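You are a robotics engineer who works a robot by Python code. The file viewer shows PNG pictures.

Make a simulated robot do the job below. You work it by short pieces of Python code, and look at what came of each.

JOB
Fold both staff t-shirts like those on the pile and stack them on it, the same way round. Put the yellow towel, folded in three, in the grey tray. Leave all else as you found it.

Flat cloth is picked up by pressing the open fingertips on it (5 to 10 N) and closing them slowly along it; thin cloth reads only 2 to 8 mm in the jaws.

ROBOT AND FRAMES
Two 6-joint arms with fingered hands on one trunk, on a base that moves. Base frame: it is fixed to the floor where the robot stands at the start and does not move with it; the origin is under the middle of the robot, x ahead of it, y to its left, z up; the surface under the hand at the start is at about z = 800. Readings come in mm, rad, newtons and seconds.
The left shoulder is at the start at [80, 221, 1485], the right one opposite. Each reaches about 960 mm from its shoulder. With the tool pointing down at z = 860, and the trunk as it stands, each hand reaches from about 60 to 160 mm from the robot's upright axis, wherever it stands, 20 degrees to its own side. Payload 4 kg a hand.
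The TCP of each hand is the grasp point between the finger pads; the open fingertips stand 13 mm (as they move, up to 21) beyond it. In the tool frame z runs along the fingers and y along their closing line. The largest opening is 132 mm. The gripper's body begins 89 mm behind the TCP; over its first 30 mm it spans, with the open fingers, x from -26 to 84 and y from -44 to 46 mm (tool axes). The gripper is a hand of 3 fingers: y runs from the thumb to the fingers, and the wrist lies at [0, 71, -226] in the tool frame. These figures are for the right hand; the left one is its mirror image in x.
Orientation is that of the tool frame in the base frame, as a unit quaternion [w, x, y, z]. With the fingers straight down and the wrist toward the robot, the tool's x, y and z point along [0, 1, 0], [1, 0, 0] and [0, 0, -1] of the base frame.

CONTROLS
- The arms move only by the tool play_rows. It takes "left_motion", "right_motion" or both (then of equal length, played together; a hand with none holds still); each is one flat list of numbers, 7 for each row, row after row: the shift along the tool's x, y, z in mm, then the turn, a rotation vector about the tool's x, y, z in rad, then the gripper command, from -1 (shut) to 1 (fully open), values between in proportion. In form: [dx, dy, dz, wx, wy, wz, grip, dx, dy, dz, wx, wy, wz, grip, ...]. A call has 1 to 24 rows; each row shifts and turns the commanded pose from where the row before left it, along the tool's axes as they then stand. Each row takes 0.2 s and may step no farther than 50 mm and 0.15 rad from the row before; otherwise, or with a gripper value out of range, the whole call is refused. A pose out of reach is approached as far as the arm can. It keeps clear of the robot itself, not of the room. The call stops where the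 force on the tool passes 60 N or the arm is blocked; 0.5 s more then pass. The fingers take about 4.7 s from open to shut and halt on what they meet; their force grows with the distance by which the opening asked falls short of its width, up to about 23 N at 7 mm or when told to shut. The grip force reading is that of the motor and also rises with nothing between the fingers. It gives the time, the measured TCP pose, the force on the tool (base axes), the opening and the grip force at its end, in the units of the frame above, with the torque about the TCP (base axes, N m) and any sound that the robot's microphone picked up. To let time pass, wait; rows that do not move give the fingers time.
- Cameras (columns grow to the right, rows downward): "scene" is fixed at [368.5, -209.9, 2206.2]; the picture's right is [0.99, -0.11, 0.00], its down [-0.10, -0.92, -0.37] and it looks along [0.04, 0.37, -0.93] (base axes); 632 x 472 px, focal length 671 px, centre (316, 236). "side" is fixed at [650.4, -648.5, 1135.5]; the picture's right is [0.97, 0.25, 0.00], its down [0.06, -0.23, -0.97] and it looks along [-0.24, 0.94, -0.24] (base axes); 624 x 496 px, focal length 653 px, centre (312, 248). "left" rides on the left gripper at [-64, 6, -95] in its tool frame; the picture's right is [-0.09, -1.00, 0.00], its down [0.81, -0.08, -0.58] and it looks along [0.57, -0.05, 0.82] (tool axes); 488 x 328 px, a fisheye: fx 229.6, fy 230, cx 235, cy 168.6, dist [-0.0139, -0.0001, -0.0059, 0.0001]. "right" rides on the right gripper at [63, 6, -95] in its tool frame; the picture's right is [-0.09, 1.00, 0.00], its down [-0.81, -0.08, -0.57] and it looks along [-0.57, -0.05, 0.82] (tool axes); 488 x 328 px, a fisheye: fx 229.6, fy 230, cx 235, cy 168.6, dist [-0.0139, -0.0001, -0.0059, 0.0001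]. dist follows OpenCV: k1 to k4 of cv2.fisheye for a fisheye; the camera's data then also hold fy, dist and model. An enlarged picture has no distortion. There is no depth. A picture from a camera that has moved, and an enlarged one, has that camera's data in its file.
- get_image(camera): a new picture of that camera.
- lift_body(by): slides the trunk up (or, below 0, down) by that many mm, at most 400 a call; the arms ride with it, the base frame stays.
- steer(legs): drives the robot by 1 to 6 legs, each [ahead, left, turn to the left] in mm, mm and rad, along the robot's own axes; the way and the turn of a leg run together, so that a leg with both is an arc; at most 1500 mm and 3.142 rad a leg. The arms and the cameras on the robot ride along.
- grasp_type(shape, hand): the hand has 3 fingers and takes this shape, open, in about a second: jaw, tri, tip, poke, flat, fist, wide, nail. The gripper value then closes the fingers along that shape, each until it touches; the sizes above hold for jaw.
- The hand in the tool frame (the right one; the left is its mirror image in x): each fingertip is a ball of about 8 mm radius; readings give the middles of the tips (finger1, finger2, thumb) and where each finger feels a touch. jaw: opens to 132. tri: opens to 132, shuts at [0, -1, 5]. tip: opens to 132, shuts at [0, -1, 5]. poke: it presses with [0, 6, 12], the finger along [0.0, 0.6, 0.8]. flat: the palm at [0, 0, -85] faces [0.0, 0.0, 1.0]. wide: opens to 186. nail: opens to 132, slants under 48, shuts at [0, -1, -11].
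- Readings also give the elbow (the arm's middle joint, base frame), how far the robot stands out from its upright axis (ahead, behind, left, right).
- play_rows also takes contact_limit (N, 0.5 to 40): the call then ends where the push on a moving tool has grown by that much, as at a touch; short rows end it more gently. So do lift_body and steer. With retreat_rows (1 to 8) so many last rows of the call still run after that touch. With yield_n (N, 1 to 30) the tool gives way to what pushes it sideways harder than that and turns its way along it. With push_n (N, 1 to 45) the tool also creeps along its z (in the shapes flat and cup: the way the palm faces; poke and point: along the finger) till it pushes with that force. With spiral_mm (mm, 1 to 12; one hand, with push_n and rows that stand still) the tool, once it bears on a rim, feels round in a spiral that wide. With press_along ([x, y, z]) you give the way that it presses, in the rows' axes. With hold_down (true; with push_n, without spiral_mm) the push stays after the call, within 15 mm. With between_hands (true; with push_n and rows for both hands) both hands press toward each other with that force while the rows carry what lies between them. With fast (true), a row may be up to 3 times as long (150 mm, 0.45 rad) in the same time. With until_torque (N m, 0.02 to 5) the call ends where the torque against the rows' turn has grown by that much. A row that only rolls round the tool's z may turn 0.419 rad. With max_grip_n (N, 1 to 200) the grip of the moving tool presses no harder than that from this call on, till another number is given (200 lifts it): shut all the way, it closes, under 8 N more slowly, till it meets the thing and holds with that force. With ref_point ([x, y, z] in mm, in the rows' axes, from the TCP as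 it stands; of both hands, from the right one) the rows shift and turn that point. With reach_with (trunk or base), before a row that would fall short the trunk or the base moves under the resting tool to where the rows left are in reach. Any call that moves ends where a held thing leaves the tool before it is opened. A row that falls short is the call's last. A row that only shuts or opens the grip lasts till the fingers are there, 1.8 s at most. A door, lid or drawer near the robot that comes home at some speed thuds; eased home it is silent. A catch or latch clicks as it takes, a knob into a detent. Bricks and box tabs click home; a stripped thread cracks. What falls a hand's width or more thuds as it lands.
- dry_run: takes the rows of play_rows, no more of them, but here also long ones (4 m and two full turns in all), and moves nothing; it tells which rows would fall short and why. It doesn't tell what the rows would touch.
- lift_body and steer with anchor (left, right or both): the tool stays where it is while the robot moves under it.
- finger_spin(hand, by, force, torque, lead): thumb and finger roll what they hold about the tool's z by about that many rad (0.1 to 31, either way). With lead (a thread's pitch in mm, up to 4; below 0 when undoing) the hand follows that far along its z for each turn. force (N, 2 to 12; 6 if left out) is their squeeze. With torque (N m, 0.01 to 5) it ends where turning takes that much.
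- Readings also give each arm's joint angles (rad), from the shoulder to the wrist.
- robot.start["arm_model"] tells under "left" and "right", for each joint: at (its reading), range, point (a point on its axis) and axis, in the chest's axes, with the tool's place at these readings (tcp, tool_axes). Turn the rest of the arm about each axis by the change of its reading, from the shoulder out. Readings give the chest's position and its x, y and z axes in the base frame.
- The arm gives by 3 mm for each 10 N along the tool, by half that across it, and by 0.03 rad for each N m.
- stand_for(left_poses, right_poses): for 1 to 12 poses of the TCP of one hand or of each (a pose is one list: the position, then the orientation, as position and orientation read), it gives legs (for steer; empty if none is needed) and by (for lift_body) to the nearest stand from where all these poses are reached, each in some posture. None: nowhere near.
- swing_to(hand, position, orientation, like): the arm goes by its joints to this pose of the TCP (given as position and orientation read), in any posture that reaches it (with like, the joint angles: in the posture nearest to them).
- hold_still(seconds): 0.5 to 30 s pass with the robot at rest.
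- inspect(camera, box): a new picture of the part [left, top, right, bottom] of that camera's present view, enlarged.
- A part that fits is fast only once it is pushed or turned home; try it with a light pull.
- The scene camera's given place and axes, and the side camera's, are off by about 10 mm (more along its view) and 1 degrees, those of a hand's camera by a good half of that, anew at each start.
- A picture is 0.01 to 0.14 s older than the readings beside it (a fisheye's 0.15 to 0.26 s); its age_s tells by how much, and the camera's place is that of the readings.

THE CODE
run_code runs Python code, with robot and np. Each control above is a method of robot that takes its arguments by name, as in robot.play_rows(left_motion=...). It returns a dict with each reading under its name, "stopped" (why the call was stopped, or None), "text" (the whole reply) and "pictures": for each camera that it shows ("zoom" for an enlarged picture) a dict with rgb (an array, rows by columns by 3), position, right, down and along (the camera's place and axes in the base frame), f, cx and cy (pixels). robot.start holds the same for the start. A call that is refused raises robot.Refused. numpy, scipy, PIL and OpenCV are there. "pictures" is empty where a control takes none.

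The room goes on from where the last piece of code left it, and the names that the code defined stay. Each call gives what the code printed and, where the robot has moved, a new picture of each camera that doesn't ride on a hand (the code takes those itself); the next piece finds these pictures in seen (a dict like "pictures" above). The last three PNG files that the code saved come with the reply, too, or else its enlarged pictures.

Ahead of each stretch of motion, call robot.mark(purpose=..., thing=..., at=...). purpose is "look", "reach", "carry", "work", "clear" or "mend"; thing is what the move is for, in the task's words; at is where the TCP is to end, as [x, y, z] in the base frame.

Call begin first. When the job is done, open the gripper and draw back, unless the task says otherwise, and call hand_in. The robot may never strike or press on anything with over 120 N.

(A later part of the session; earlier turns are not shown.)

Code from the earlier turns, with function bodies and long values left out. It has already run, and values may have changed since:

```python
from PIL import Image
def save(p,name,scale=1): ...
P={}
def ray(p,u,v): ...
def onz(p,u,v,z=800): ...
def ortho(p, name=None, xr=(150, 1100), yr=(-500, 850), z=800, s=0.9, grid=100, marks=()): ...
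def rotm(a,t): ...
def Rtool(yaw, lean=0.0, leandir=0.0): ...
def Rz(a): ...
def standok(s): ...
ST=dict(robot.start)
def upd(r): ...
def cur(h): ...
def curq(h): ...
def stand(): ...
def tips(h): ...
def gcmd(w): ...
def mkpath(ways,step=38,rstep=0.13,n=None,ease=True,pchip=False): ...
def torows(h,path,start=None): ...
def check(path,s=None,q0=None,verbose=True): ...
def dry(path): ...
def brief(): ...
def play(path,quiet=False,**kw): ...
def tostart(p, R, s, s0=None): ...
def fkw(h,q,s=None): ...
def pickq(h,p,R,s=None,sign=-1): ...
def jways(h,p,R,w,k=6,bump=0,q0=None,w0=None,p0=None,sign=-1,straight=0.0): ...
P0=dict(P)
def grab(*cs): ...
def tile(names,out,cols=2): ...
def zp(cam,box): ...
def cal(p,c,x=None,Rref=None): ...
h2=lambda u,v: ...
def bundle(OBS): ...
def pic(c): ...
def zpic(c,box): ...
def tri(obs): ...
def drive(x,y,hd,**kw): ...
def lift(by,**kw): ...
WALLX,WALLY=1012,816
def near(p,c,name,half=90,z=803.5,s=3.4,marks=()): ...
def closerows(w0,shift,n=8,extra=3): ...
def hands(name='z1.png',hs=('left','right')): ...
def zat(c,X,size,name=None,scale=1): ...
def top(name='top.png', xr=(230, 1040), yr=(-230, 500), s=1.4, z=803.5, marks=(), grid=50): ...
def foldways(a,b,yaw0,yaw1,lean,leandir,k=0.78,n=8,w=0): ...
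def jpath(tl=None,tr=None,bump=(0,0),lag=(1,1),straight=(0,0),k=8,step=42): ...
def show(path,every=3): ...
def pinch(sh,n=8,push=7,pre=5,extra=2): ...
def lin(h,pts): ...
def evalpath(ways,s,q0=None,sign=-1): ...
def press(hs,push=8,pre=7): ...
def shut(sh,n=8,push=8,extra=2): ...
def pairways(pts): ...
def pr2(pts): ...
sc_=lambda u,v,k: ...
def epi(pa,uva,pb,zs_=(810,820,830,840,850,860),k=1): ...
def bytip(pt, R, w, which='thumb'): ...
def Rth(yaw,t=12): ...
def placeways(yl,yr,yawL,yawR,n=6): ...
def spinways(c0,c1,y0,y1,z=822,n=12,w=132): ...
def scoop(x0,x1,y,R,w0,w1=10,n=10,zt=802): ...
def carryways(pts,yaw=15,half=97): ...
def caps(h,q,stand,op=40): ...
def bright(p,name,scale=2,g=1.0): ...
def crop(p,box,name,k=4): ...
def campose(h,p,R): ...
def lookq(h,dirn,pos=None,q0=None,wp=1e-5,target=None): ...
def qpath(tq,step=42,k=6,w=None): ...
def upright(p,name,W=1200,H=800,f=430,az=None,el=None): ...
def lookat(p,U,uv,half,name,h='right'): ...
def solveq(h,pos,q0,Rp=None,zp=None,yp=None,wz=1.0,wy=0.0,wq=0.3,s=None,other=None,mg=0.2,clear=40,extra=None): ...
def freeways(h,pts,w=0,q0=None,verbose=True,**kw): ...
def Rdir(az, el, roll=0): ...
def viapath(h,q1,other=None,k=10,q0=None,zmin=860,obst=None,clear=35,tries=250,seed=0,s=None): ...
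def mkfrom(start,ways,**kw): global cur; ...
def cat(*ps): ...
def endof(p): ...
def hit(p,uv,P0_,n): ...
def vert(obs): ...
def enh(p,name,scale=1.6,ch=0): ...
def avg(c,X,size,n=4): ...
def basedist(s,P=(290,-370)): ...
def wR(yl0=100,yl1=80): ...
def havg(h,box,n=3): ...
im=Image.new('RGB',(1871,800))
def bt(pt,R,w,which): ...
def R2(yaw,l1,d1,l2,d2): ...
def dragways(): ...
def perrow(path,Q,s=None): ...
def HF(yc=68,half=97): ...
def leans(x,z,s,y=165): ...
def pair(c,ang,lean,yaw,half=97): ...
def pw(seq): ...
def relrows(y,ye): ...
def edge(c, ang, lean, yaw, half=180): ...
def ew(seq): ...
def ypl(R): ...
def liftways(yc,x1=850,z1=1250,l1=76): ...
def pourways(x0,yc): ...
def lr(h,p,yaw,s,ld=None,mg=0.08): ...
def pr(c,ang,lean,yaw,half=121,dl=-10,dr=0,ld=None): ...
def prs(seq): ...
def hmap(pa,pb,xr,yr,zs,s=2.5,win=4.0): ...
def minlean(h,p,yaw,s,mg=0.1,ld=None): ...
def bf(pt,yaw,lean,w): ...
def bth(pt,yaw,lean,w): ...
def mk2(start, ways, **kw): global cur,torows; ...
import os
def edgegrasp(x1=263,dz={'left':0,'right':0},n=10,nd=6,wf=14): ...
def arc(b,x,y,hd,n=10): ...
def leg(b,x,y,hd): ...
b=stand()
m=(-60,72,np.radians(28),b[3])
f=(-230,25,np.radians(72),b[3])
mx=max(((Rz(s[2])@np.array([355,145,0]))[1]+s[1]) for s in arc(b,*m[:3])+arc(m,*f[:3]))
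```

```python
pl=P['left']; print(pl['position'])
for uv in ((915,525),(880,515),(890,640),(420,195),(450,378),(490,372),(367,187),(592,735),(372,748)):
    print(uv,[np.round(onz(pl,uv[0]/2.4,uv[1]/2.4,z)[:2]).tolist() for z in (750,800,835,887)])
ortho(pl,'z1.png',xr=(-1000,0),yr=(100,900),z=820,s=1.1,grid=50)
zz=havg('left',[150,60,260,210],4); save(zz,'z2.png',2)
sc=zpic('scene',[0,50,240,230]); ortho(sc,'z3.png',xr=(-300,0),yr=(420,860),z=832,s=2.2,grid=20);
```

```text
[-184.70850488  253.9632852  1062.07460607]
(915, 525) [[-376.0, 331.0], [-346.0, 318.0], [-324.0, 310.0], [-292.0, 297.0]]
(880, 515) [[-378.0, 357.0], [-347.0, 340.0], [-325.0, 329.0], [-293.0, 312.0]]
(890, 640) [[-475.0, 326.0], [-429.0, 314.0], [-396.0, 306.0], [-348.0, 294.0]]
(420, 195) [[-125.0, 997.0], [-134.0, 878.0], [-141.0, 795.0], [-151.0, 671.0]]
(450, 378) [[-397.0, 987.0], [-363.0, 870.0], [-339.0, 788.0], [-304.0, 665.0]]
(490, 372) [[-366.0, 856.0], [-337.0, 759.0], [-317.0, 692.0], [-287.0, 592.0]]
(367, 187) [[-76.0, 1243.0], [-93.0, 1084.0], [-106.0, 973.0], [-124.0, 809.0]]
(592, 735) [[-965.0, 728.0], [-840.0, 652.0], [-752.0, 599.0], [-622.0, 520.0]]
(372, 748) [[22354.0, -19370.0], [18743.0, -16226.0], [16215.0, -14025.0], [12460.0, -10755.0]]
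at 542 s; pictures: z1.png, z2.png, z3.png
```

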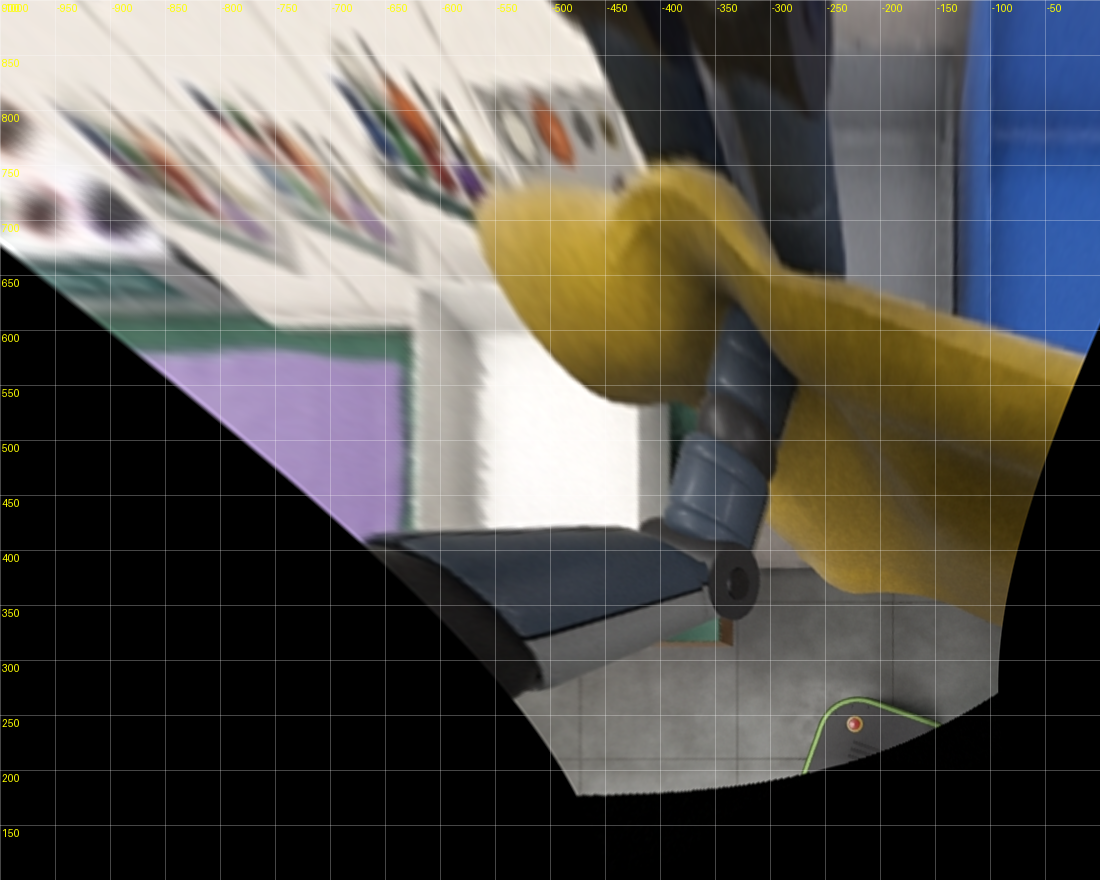

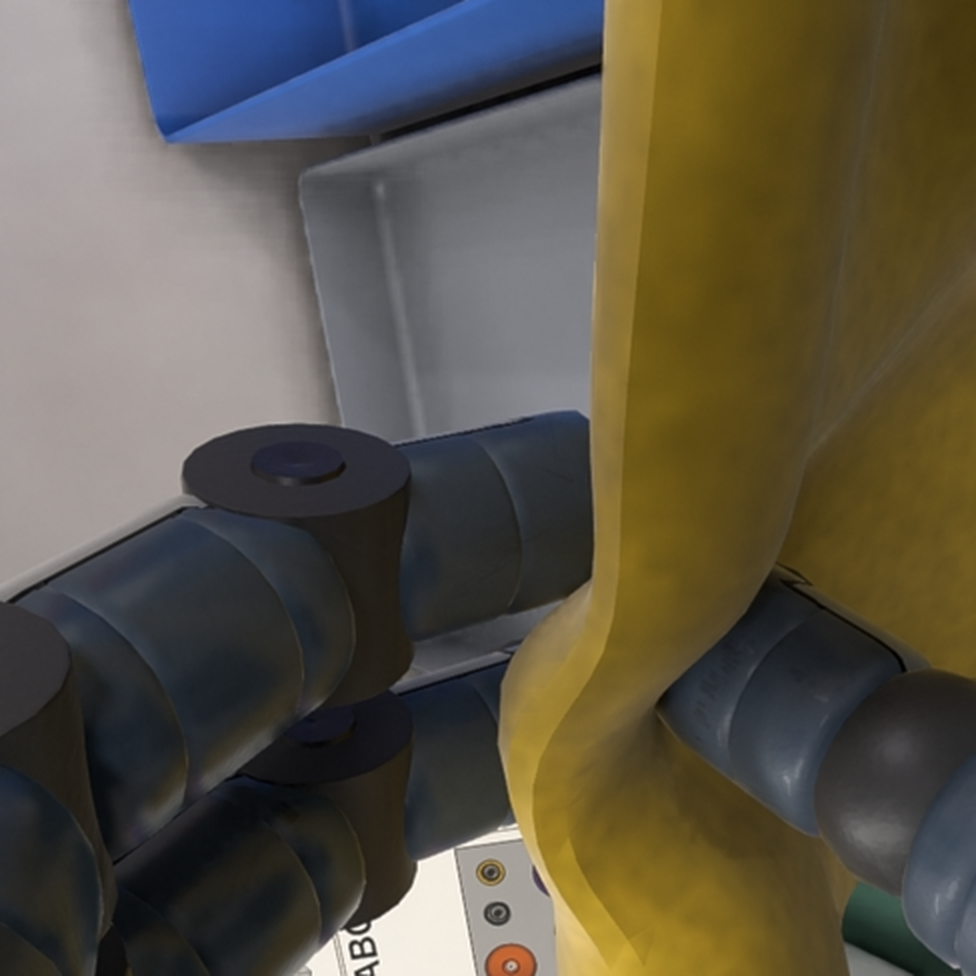

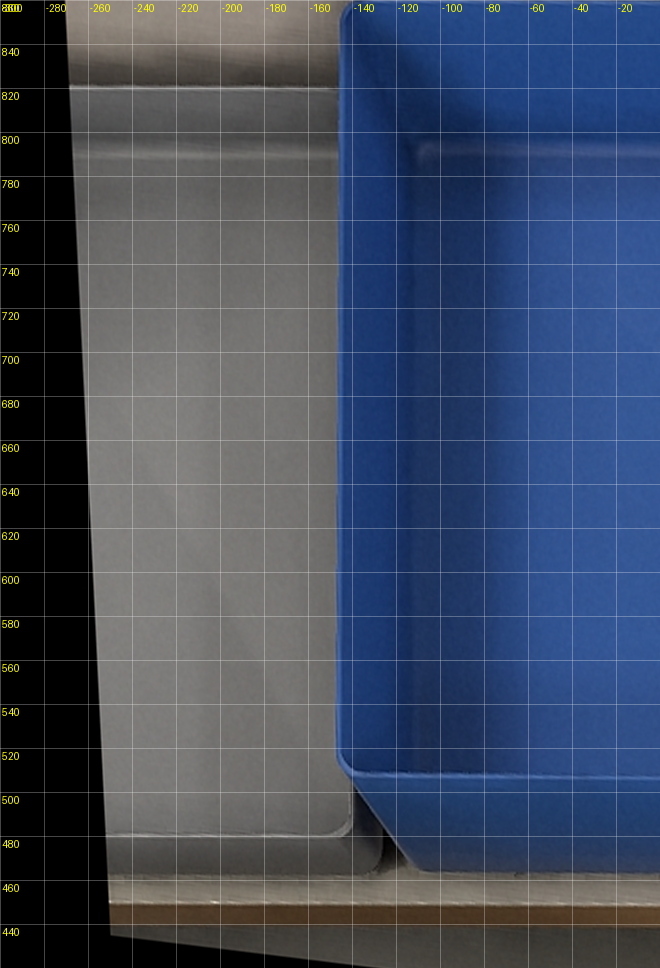

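```python
def zp(uv,z,p=zz,k=2): return np.round(onz(p,uv[0]/k,uv[1]/k,z)[:2]).tolist()
for nm,uv in (('bin far-left top',(165,140)),('tray far-right top',(301,176)),('tray right rim',(600,72)),('far rim',(341,420)),('floor far-right',(380,185)),('floor far',(416,435)),('left floor line a',(415,648)),('left floor line b',(555,604)),('left rim a',(395,686)),('left rim b',(510,650))):
    print(nm,[(z,zp(uv,z)) for z in (804,828,835,842,887)])
sc=zpic('scene',[0,50,120,140]); save(sc,'z1.png',1.6)
sc2=zpic('scene',[0,150,120,240]); save(sc2,'z2.png',1.6)
s0=cal(P0['side'],'side'); im=Image.fromarray(np.asarray(P0['side']['rgb'])[100:300,0:130]).resize((780,1200),Image.BICUBIC); im.save('z3.png')
```

```text
bin far-left top [(804, [-97.0, 1070.0]), (828, [-105.0, 994.0]), (835, [-108.0, 972.0]), (842, [-110.0, 950.0]), (887, [-125.0, 807.0])]
tray far-right top [(804, [-135.0, 887.0]), (828, [-139.0, 828.0]), (835, [-141.0, 811.0]), (842, [-142.0, 793.0]), (887, [-151.0, 683.0])]
tray right rim [(804, [-130.0, 633.0]), (828, [-136.0, 598.0]), (835, [-137.0, 588.0]), (842, [-139.0, 578.0]), (887, [-148.0, 511.0])]
far rim [(804, [-246.0, 894.0]), (828, [-240.0, 835.0]), (835, [-239.0, 817.0]), (842, [-237.0, 800.0]), (887, [-226.0, 688.0])]
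floor far-right [(804, [-147.0, 805.0]), (828, [-150.0, 754.0]), (835, [-151.0, 739.0]), (842, [-152.0, 724.0]), (887, [-159.0, 628.0])]
floor far [(804, [-250.0, 812.0]), (828, [-244.0, 760.0]), (835, [-242.0, 745.0]), (842, [-240.0, 730.0]), (887, [-229.0, 632.0])]
left floor line a [(804, [-356.0, 855.0]), (828, [-341.0, 799.0]), (835, [-336.0, 783.0]), (842, [-331.0, 767.0]), (887, [-302.0, 662.0])]
left floor line b [(804, [-313.0, 710.0]), (828, [-301.0, 667.0]), (835, [-298.0, 655.0]), (842, [-294.0, 642.0]), (887, [-272.0, 563.0])]
left rim a [(804, [-383.0, 890.0]), (828, [-365.0, 831.0]), (835, [-360.0, 813.0]), (842, [-354.0, 796.0]), (887, [-320.0, 685.0])]
left rim b [(804, [-340.0, 754.0]), (828, [-326.0, 708.0]), (835, [-322.0, 694.0]), (842, [-317.0, 681.0]), (887, [-290.0, 593.0])]
Traceback (most recent call last):
  File "code230", line 4, in <module>
    sc=zpic('scene',[0,50,120,140]); save(sc,'z1.png',1.6)
  File "code17", line 49, in zpic
    z=zp(c,box)
  File "code230", line 1, in zp
    def zp(uv,z,p=zz,k=2): return np.round(onz(p,uv[0]/k,uv[1]/k,z)[:2]).tolist()
                                                 ~~~~~^~
TypeError: unsupported operand type(s) for /: 'str' and 'int'
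at 542 s; pictures: none, as the robot has not moved
```

```python
def zp(cam,box): return robot.inspect(camera=cam,box=[int(v) for v in box])['pictures']['zoom']
sc2=zpic('scene',[0,150,120,240]); save(sc2,'z2.png',1.6)
s0=cal(P0['side'],'side'); im=Image.fromarray(np.asarray(P0['side']['rgb'])[100:300,0:130]).resize((780,1200),Image.BICUBIC); im.save('z3.png')
z4=havg('left',[180,130,230,175],4); save(z4,'z1.png',1.6)
print(np.asarray(z4['rgb']).shape)
```

```text
(488, 488, 3)
at 542 s; pictures: z2.png, z3.png, z1.png
```

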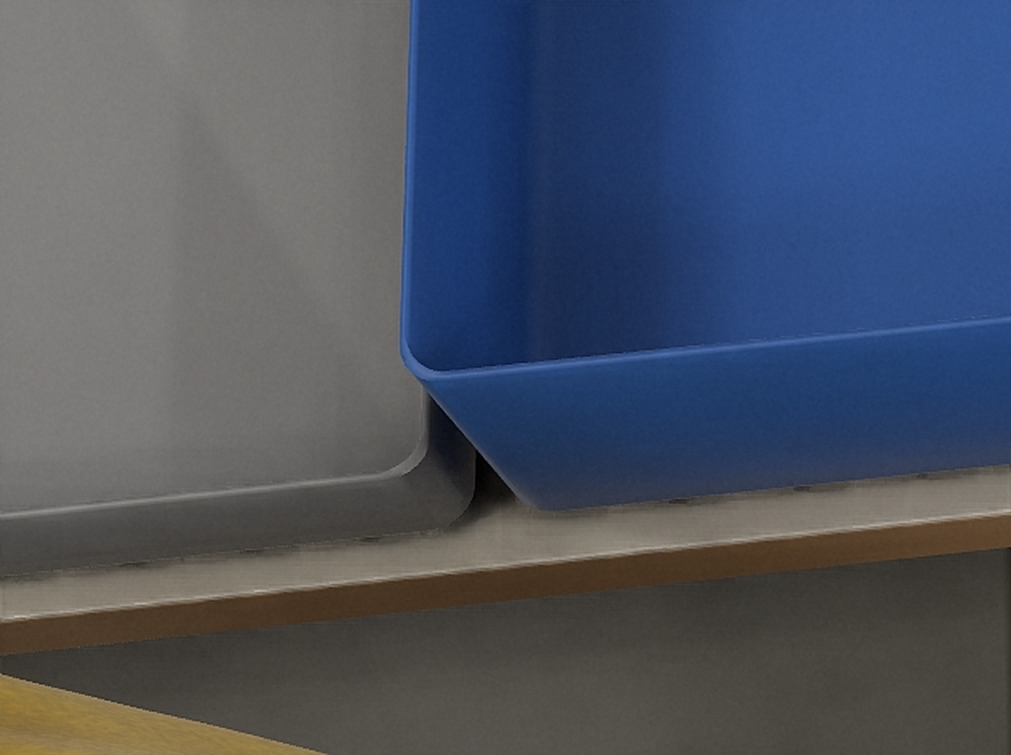

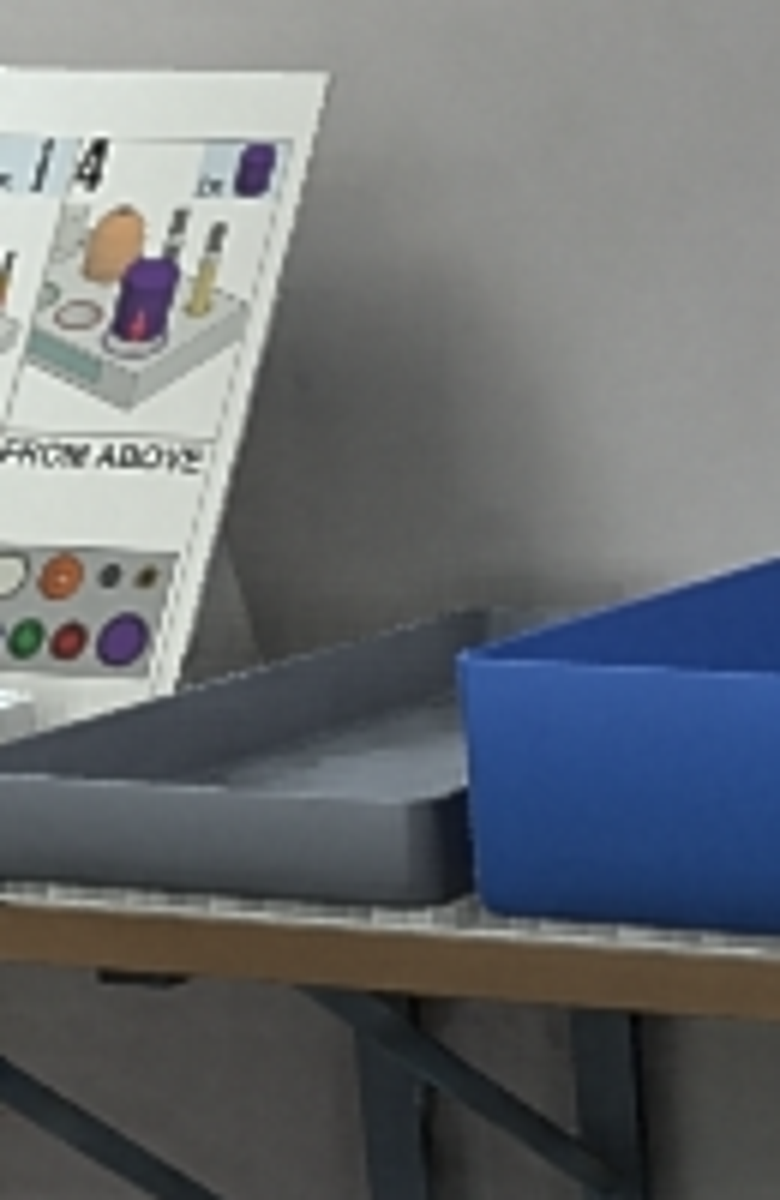

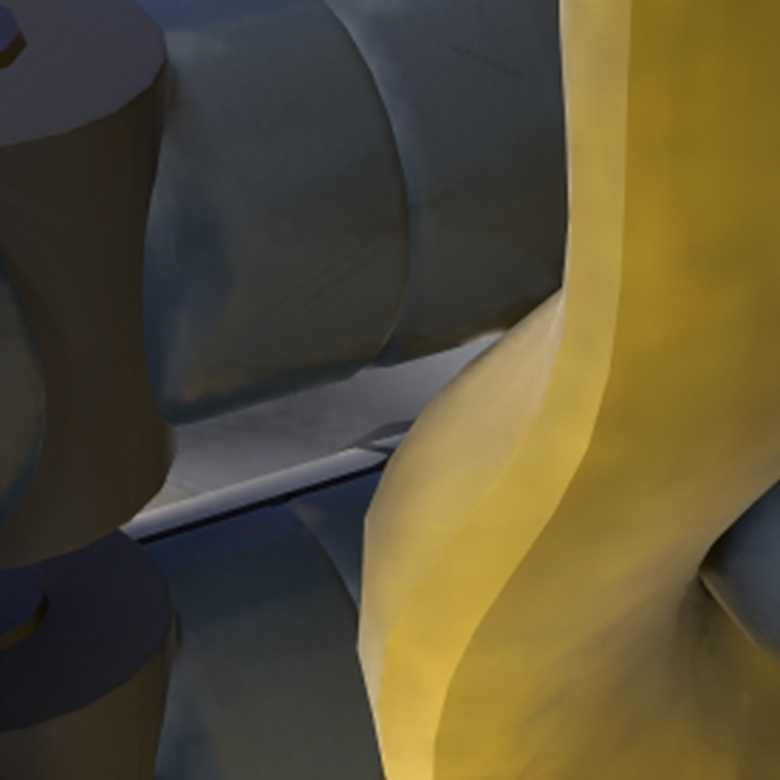

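```python
def sp(u_,v_): return (u_/6,100+v_/6)
def ony(p,u_,v_,y):
    D=ray(p,u_,v_); o=np.asarray(p['position']); return o+D*(y-o[1])/D[1]
for nm,uv in (('left rim near',(0,742)),('left rim mid',(240,673)),('left rim far',(455,611)),('far-left corner',(487,608)),('near rim l',(0,772)),('near rim r',(395,800)),('near right corner',(415,800))):
    print(nm,[np.round(onz(s0,*sp(*uv),z)).tolist() for z in (833,836,839)])
print('corner on y=812',np.round(ony(s0,*sp(487,608),812)))
print('near rim on y=478',np.round(ony(s0,*sp(395,800),478)),np.round(ony(s0,*sp(395,902),478)),np.round(ony(s0,*sp(0,772),478)))
print('bin near-left top on y=478',np.round(ony(s0,*sp(460,655),478)))
for y in (680,720,760): print('sign top right',np.round(ony(s0,*sp(330,73),y)),'low right',np.round(ony(s0,*sp(175,690),y-70)))
print([np.round(onz(sc2,u_/1.6,v_/1.6,z)).tolist() for u_,v_,z in ((425,420,836),(380,477,836),(0,515,836),(402,330,887),(440,378,887),(440,527,801),(475,480,801))])
```

```text
left rim near [[-360.0, 541.0, 833.0], [-350.0, 530.0, 836.0], [-340.0, 518.0, 839.0]]
left rim mid [[-359.0, 678.0, 833.0], [-349.0, 664.0, 836.0], [-339.0, 651.0, 839.0]]
left rim far [[-358.0, 822.0, 833.0], [-348.0, 808.0, 836.0], [-338.0, 793.0, 839.0]]
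far-left corner [[-349.0, 832.0, 833.0], [-339.0, 818.0, 836.0], [-329.0, 803.0, 839.0]]
near rim l [[-324.0, 498.0, 833.0], [-315.0, 487.0, 836.0], [-305.0, 476.0, 839.0]]
near rim r [[-163.0, 496.0, 833.0], [-155.0, 484.0, 836.0], [-147.0, 473.0, 839.0]]
near right corner [[-156.0, 497.0, 833.0], [-148.0, 486.0, 836.0], [-140.0, 475.0, 839.0]]
corner on y=812 [-335.  812.  837.]
near rim on y=478 [-150.  478.  838.] [-154.  478.  802.] [-307.  478.  838.]
bin near-left top on y=478 [-120.  478.  889.]
sign top right [-294.  680. 1069.] low right [-337.  610.  840.]
sign top right [-323.  720. 1067.] low right [-368.  650.  831.]
sign top right [-351.  760. 1064.] low right [-400.  690.  822.]
[[-138.0, 492.0, 836.0], [-149.0, 477.0, 836.0], [-250.0, 478.0, 836.0], [-126.0, 493.0, 887.0], [-115.0, 478.0, 887.0], [-146.0, 477.0, 801.0], [-137.0, 490.0, 801.0]]
at 542 s; pictures: none, as the robot has not moved
```

```python
def Rt(lean,tilt=8,yaw=180):
    # fingers lean toward yaw; then tipped so that the wrist stands off the wall (-y side)
    R=Rtool(yaw,lean,yaw); ax=np.array([np.cos(np.radians(yaw)),np.sin(np.radians(yaw)),0])
    return rotm(ax,-np.radians(tilt))@R
print(np.round(Rt(0)[:,2],2))
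YC=644
def trayways(seq,tl=4,tr=8):
    return {'left':[(np.array([x,YC-99.1,z],float),Rt(l,tl),0) for x,z,l in seq],'right':[(np.array([x,YC+99.1,z],float),Rt(l,tr),0) for x,z,l in seq]}
seq=[(-272,1030,56),(-283,945,42),(-240,905,30),(-205,865,20),(-170,930,36)]
Wt=trayways(seq)
def colok(s):
    cs=np.array([[-65,115,0],[-65,-115,0],[-260,115,0],[-260,-115,0]])@Rz(s[2]).T+[s[0],s[1],0]
    return cs[:,0].max()<215 and cs[:,1].max()<420
res=[]
for hd in (105,120,135,150,165):
  for bx in range(-200,61,40):
    for by in range(140,341,40):
        s=(bx,by,np.radians(hd),1565.5)
        if not colok(s): continue
        r=evalpath(Wt,s)
        if r and r[1][0]>15 and r[1][2]>50: res.append((round(float(r[0]),2),hd,bx,by,np.round(r[1]).tolist()))
res.sort(reverse=True)
for a_ in res[:25]: print(a_)
print(len(res),WALLY)
```

```text
[ 0.    0.14 -0.99]
(0.24, 105, 0, 340, [22.0, 37.0, 128.0])
(0.24, 105, 0, 300, [22.0, 37.0, 124.0])
(0.23, 105, 0, 260, [22.0, 37.0, 124.0])
(0.23, 105, 0, 220, [22.0, 37.0, 131.0])
(0.21, 120, -40, 260, [20.0, 38.0, 139.0])
(0.2, 120, -40, 300, [22.0, 38.0, 129.0])
(0.2, 105, -40, 220, [15.0, 37.0, 138.0])
(0.19, 120, -40, 340, [22.0, 37.0, 120.0])
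(0.19, 105, -40, 260, [22.0, 37.0, 136.0])
(0.18, 105, -40, 340, [22.0, 37.0, 137.0])
(0.18, 105, -40, 300, [22.0, 37.0, 140.0])
(0.16, 120, -80, 300, [19.0, 38.0, 112.0])
(0.15, 120, -80, 340, [22.0, 37.0, 103.0])
(0.14, 105, -80, 300, [22.0, 37.0, 137.0])
(0.13, 105, -80, 340, [22.0, 37.0, 127.0])
(0.09, 105, -120, 340, [18.0, 37.0, 118.0])
16 816
at 542 s; pictures: none, as the robot has not moved
```

```python
SB=(-30,255,np.radians(110),1565.5)
r=evalpath(Wt,SB); print(round(r[0],2),np.round(r[1]))
b=stand()
tg={h:tostart(Wt[h][0][0]+[4,-42,14],Rt(58,4 if h=='left' else 7),SB) for h in ('left','right')}
c0_=(cur('left')[0]+cur('right')[0])/2; c1_=(tg['left'][0]+tg['right'][0])/2; a0=np.degrees(b[2]); a1=180-110+a0
print(np.round(c0_),np.round(c1_),a0,a1)
from scipy.spatial.transform import Slerp
W={'left':[],'right':[]}
for t,tz,ta in ((0.2,0.62,0.1),(0.5,1,0.42),(0.8,1,0.8),(1,1,1)):
    c=c0_+(c1_-c0_)*t; c[2]=c0_[2]+(c1_[2]-c0_[2])*tz; an=np.radians(a0+(a1-a0)*ta); n=np.array([-np.sin(an),np.cos(an),0])
    for h,sg in (('left',1),('right',-1)):
        W[h].append((c+sg*99*n,Rt(53+5*tz,(4 if h=='left' else 7)*ta,np.degrees(an)),0))
print([np.round(np.abs(W[h][-1][1]-tg[h][1]).max(),3) for h in W])
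pth=mkpath(W,step=25,rstep=0.09); ok,Q,Dm=check(pth); print(perrow(pth,Q))
loc=lambda p:Rz(-b[2])@(p-[b[0],b[1],0])
pts=[loc(c1_+Rz(np.radians(a1))@np.array([dx,dy,0])) for dx,dy in ((60,150),(60,-155),(0,-155))]
for s in arc(b,*SB[:3],n=8):
    print(np.round(s[:2]),round(np.degrees(s[2])),[np.round((Rz(s[2])@p_)[:2]+s[:2]).tolist() for p_ in pts],round(basedist(s)),colok(s))
```

```text
0.2 [ 22.  37. 139.]
[-123.  315.  998.] [-197.  450. 1044.] 70.53110458060435 140.53110458060434
[np.float64(0.0), np.float64(0.0)]
left rows 16 margin 0.14 jump 0.10 bad [] q [-0.91 -0.27  2.03 -0.31 -1.86  2.07]
right rows 16 margin 0.35 jump 0.16 bad [] q [-0.42  0.    1.77  0.14 -1.47 -0.82]
clear arm/room/torso [ 24. 236. 127.] at [13  0  9]
[28, 27, 27, 26, 26, 25, 26, 26, 26, 26, 26, 25, 25, 24, 24, 25]
[-234.   31.] 71 [[-339.0, 372.0], [-145.0, 608.0], [-99.0, 569.0]] 373 True
[-201.   50.] 75 [[-335.0, 381.0], [-162.0, 633.0], [-112.0, 599.0]] 332 True
[-169.   73.] 80 [[-331.0, 391.0], [-180.0, 656.0], [-128.0, 627.0]] 302 True
[-140.   98.] 85 [[-328.0, 401.0], [-201.0, 678.0], [-147.0, 653.0]] 286 True
[-113.  125.] 90 [[-327.0, 411.0], [-224.0, 698.0], [-167.0, 678.0]] 285 True
[-88. 155.] 95 [[-326.0, 421.0], [-248.0, 716.0], [-190.0, 701.0]] 299 True
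[-66. 186.] 100 [[-325.0, 432.0], [-273.0, 732.0], [-214.0, 722.0]] 328 True
[-46. 220.] 105 [[-326.0, 442.0], [-300.0, 746.0], [-240.0, 741.0]] 367 True
[-30. 255.] 110 [[-328.0, 452.0], [-328.0, 757.0], [-268.0, 757.0]] 407 True
at 542 s; pictures: none, as the robot has not moved
```

```python
robot.mark(purpose='carry',thing='yellow towel',at=[-268,701,1044])
play(pth,quiet=True)
if not ST['stopped']:
    drive(*SB[:3])
P['left']=pic('left'); P['right']=pic('right'); save(P['left'],'zl.png',2); save(P['right'],'zr.png',2)
print({h:ypl(cur(h)[1]) for h in ('left','right')})
```

```text
left [-270.3, 497.5, 1044.0] F [-0.1, 0.6, -1.0] w 12.4 gf 23.4 tipz [1045.3 1044.4 1030.8]
right [-271.6, 695.1, 1044.4] F [-1.7, 0.3, 0.1] w 11.1 gf 23.3 tipz [1042.2 1046.  1031.9]
t 548.6 stand [ -27.7    250.9      1.924 1565.5  ] stopped None
{'left': (-177, 58, 178), 'right': (-176, 58, 176)}
at 549 s; pictures: scene, side, zl.png, zr.png
```

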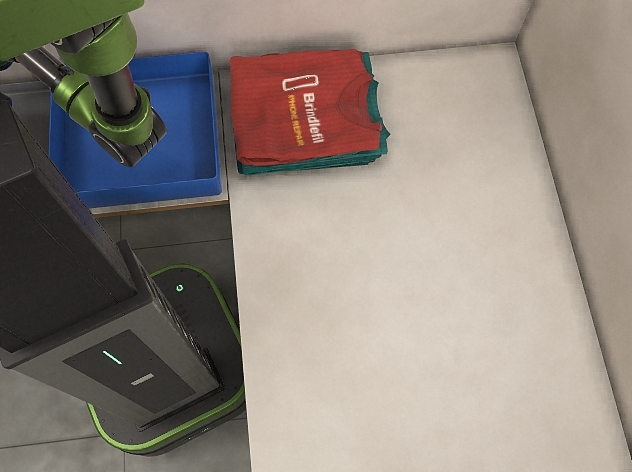

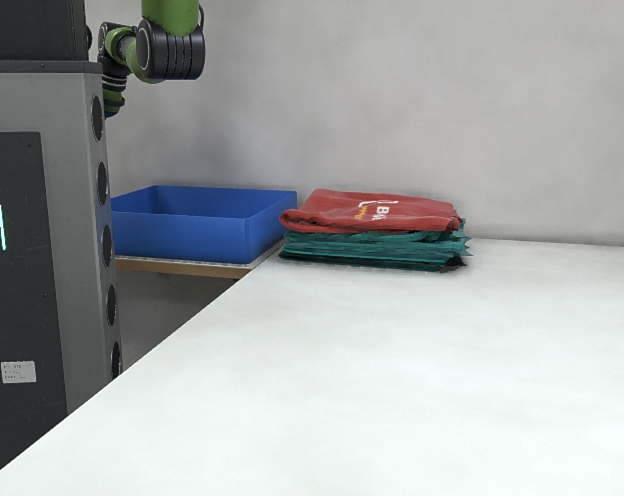

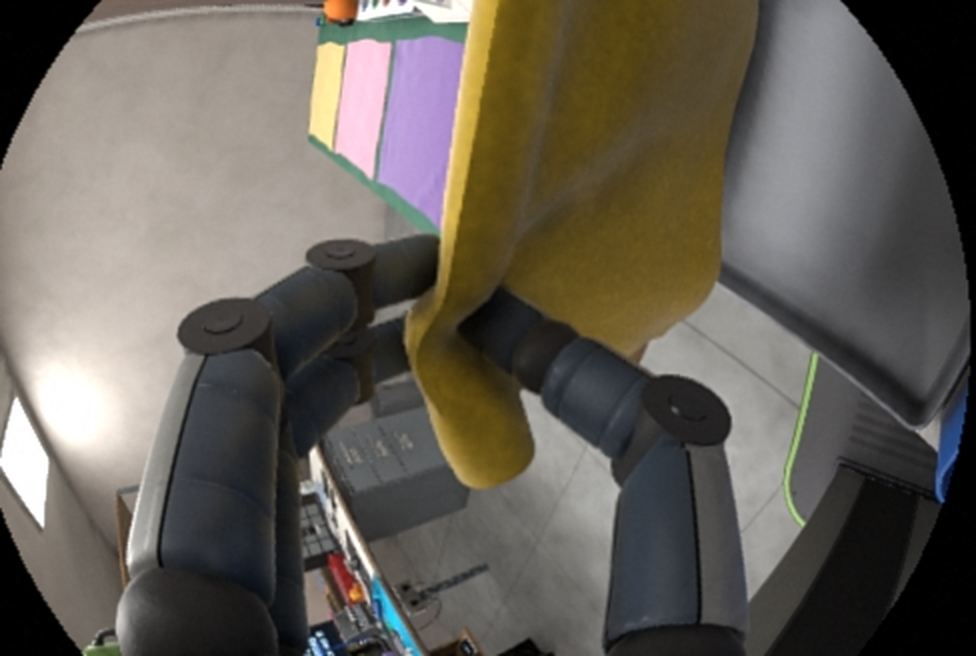

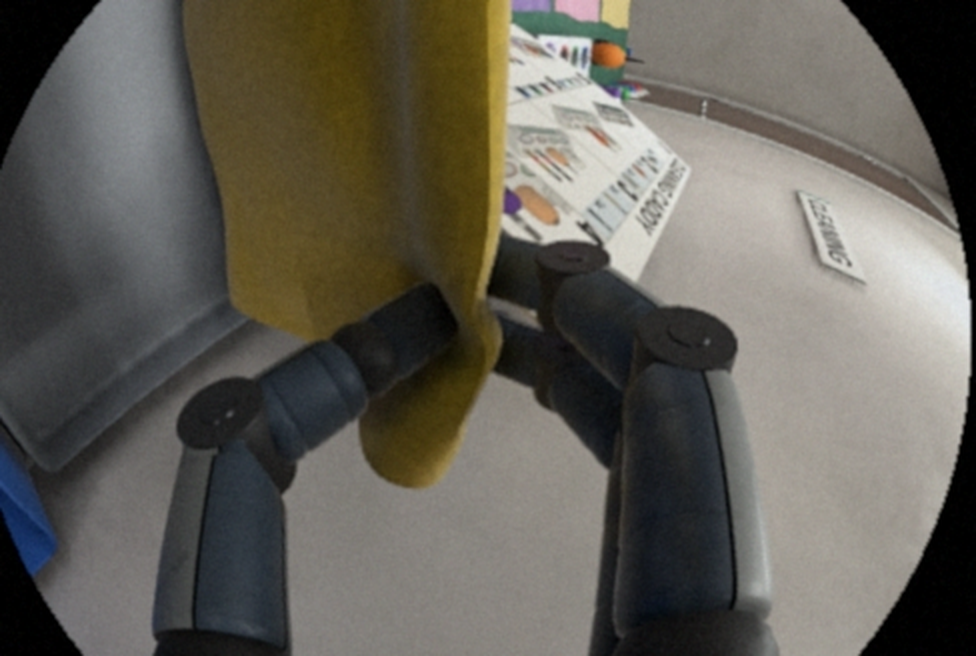

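```python
ims=[]
for h in ('left','right'):
    ortho(P[h],'t_.png',xr=(-460,-80),yr=(420,860),z=836,s=2.0,grid=20); ims.append(np.array(Image.open('t_.png')))
os.remove('t_.png'); Image.fromarray(np.hstack(ims)).save('z1.png')
pl,pr_=P['left'],P['right']; print(pl['position'],pr_['position'])
for nm,p_,uv in (('L corner',pl,(720,282)),('L edge top',pl,(758,5)),('R corner',pr_,(232,305)),('R edge top',pr_,(183,5))):
    print(nm,[np.round(onz(p_,uv[0]/2,uv[1]/2,z)).tolist() for z in (895,905,915)])
```

```text
[-187.0356789   555.85731274 1104.39549739] [-194.87915575  627.04842876 1096.78788201]
L corner [[-270.0, 491.0, 895.0], [-266.0, 494.0, 905.0], [-262.0, 497.0, 915.0]]
L edge top [[-291.0, 630.0, 895.0], [-286.0, 626.0, 905.0], [-281.0, 623.0, 915.0]]
R corner [[-283.0, 758.0, 895.0], [-279.0, 751.0, 905.0], [-275.0, 745.0, 915.0]]
R edge top [[-290.0, 602.0, 895.0], [-285.0, 603.0, 905.0], [-280.0, 605.0, 915.0]]
at 549 s; pictures: z1.png
```

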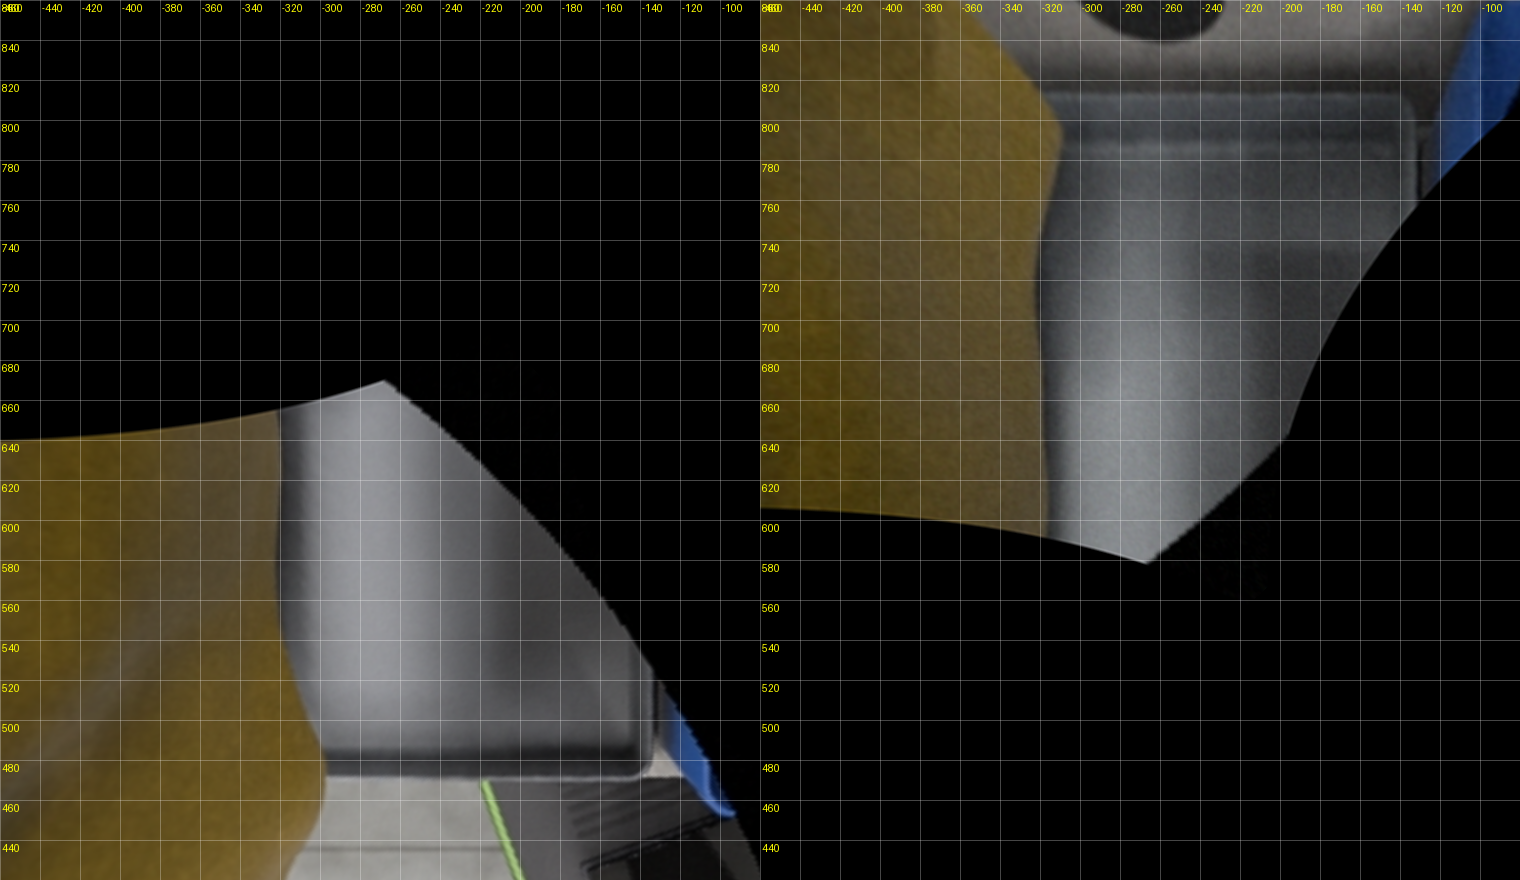

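```python
YC=641
seq=[(-276,1010,55,-8),(-286,966,47,0),(-294,941,43,0),(-263,915,35,0),(-230,886,27,0),(-208,866,20,0)]
W={'left':[(np.array([x,YC+dy-99,z],float),Rt(l,4),0) for x,z,l,dy in seq],'right':[(np.array([x,YC+dy+99,z],float),Rt(l,8),0) for x,z,l,dy in seq]}
pth=mkpath(W,step=17,pchip=True); ok,Q,Dm=check(pth)
if ok and Dm[1]>20:
    robot.mark(purpose='carry',thing='yellow towel',at=[-208,740,866])
    play(pth)
    P['left']=pic('left'); P['right']=pic('right'); save(P['left'],'zl.png',2); save(P['right'],'zr.png',2)
    ims=[]
    for h in ('left','right'):
        ortho(P[h],'t_.png',xr=(-400,-80),yr=(420,860),z=820,s=2.2,grid=20); ims.append(np.array(Image.open('t_.png')))
    os.remove('t_.png'); Image.fromarray(np.hstack(ims)).save('z1.png')
```

```text
left rows 16 margin 0.16 jump 0.06 bad [] q [-0.58 -0.23  1.64  0.34 -1.28  1.71]
right rows 16 margin 0.49 jump 0.08 bad [] q [-0.5   0.28  1.05 -0.33 -1.52 -0.65]
clear arm/room/torso [ 22.  43. 138.] at [15  5  8]
left [-208.3, 542.7, 865.9] F [-0.4, 0.8, -0.2] w 11.5 gf 23.2 tipz [859.8 856.9 854.8]
right [-208.0, 740.4, 865.5] F [-1.5, -0.2, -0.1] w 10.5 gf 23.2 tipz [856.2 859.  855.6]
t 552.7 stand [ -27.7    250.9      1.924 1565.5  ] stopped None
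at 553 s; pictures: scene, side, zl.png, zr.png, z1.png
```

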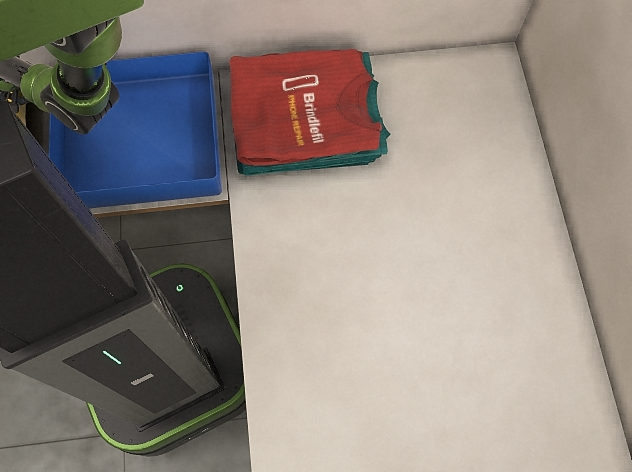

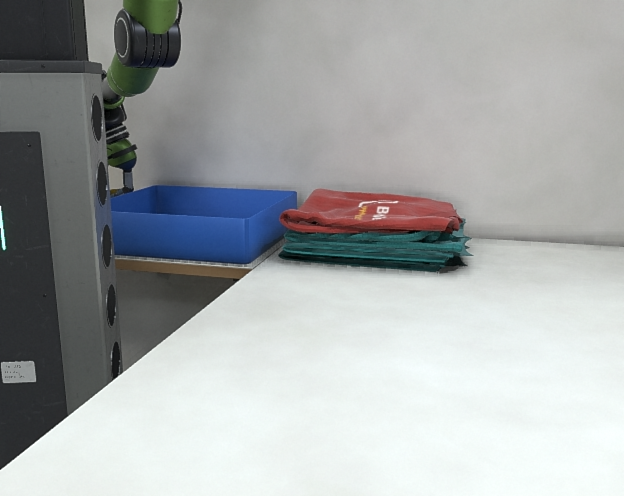

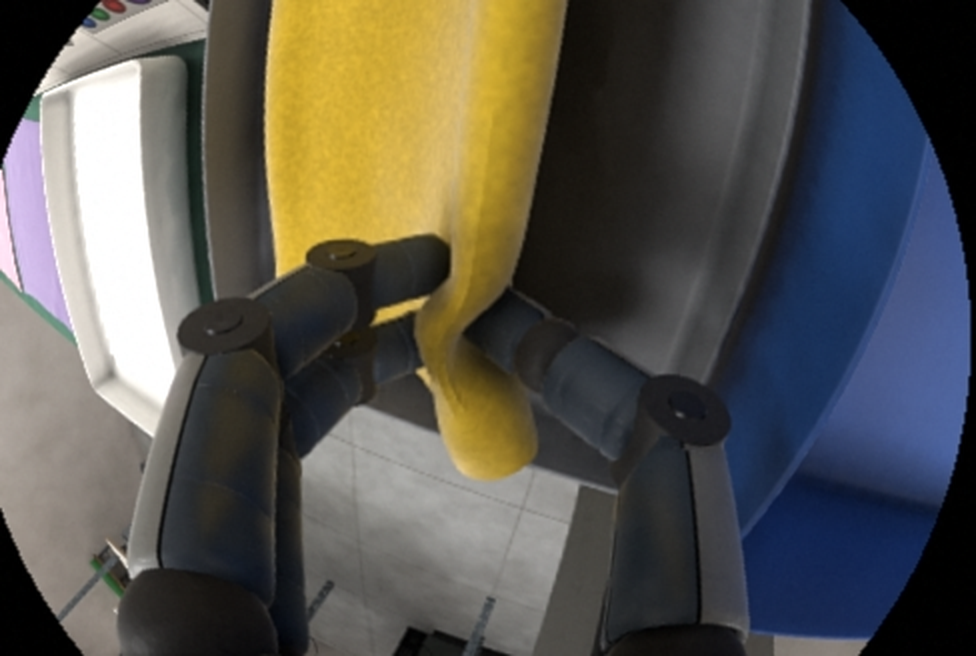

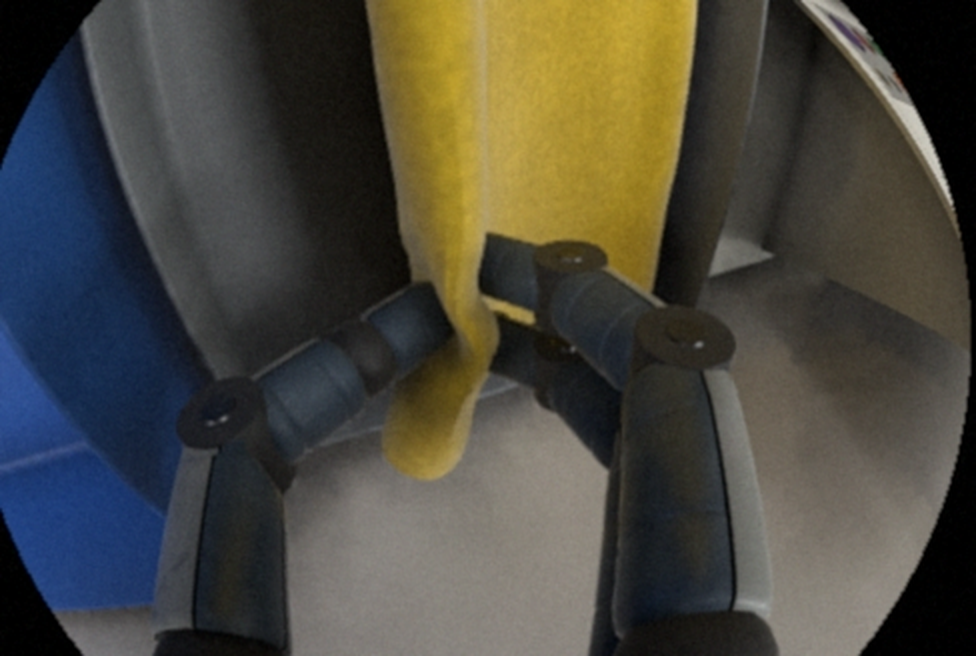

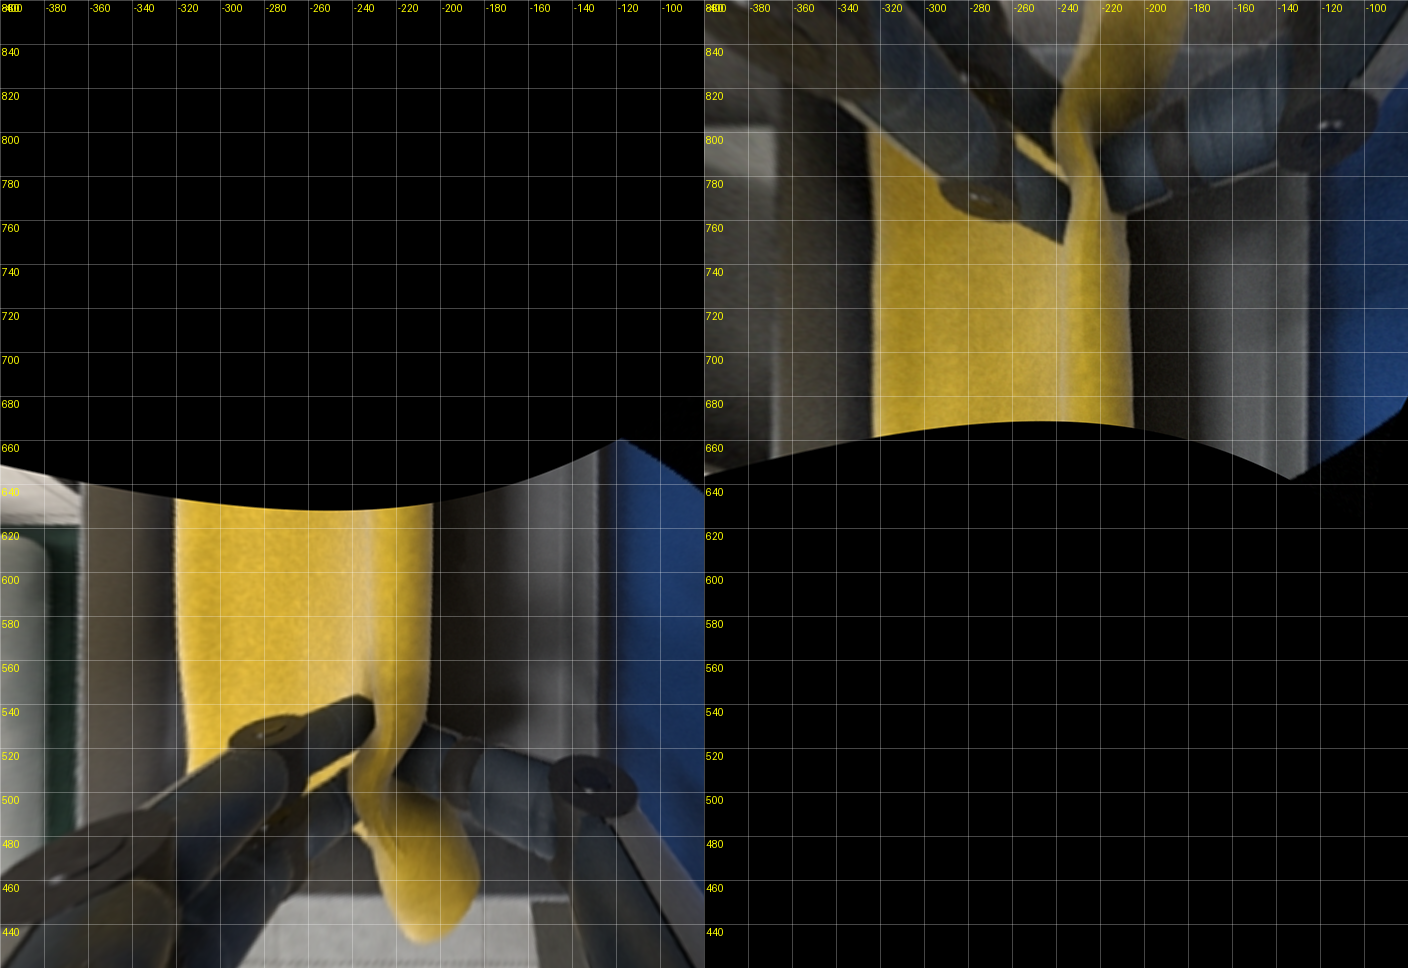

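```python
pth={}
for h,tl in (('left',4),('right',8)):
    p0,R0=cur(h); t0=p0+R0@[0,-(11/2+9),4.3]; v=[]
    for i in range(1,9):
        w=11+5.3*i; k=max(0,i-1)
        v.append(bytip(t0+[3.9*k,0,4.0*k-8],Rt(20+1.0*k,tl),w))
    v+=[bytip(t0+[37,-2,42-8],Rt(31,tl),58),bytip(t0+[45,-5,58-8],Rt(35,tl),63),bytip(t0+[48,-7,68-8],Rt(37,tl),66)]
    pth[h]=v
ok,Q,Dm=check(pth)
if ok:
    robot.mark(purpose='clear',thing='yellow towel',at=[float(v) for v in pth['right'][-1][0]])
    r=play(pth); print(r['text'][-200:] if 'sound' in r['text'] else 'no sound')
    P['left']=pic('left'); P['right']=pic('right'); save(P['left'],'zl.png',2); save(P['right'],'zr.png',2)
    ims=[]
    for h in ('left','right'):
        ortho(P[h],'t_.png',xr=(-400,-80),yr=(420,860),z=820,s=2.2,grid=20); ims.append(np.array(Image.open('t_.png')))
    os.remove('t_.png'); Image.fromarray(np.hstack(ims)).save('z1.png')
```

```text
left rows 11 margin 0.46 jump 0.10 bad [] q [-0.89 -0.18  1.81  0.01 -1.55  2.11]
right rows 11 margin 0.45 jump 0.12 bad [] q [-0.35  0.02  1.6  -0.13 -1.56 -0.87]
clear arm/room/torso [ 21.  47. 138.] at [10  0  0]
left [-178.8, 534.5, 953.7] F [0.1, -0.2, -0.7] w 65.3 gf 0.1 tipz [966.8 964.4 917.2]
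right [-178.6, 731.1, 953.4] F [-1.8, 0.3, -0.7] w 65.3 gf 0.0 tipz [963.9 967.7 917.6]
t 555.6 stand [ -27.7    250.9      1.924 1565.5  ] stopped None
no sound
at 556 s; pictures: scene, side, zl.png, zr.png, z1.png
```

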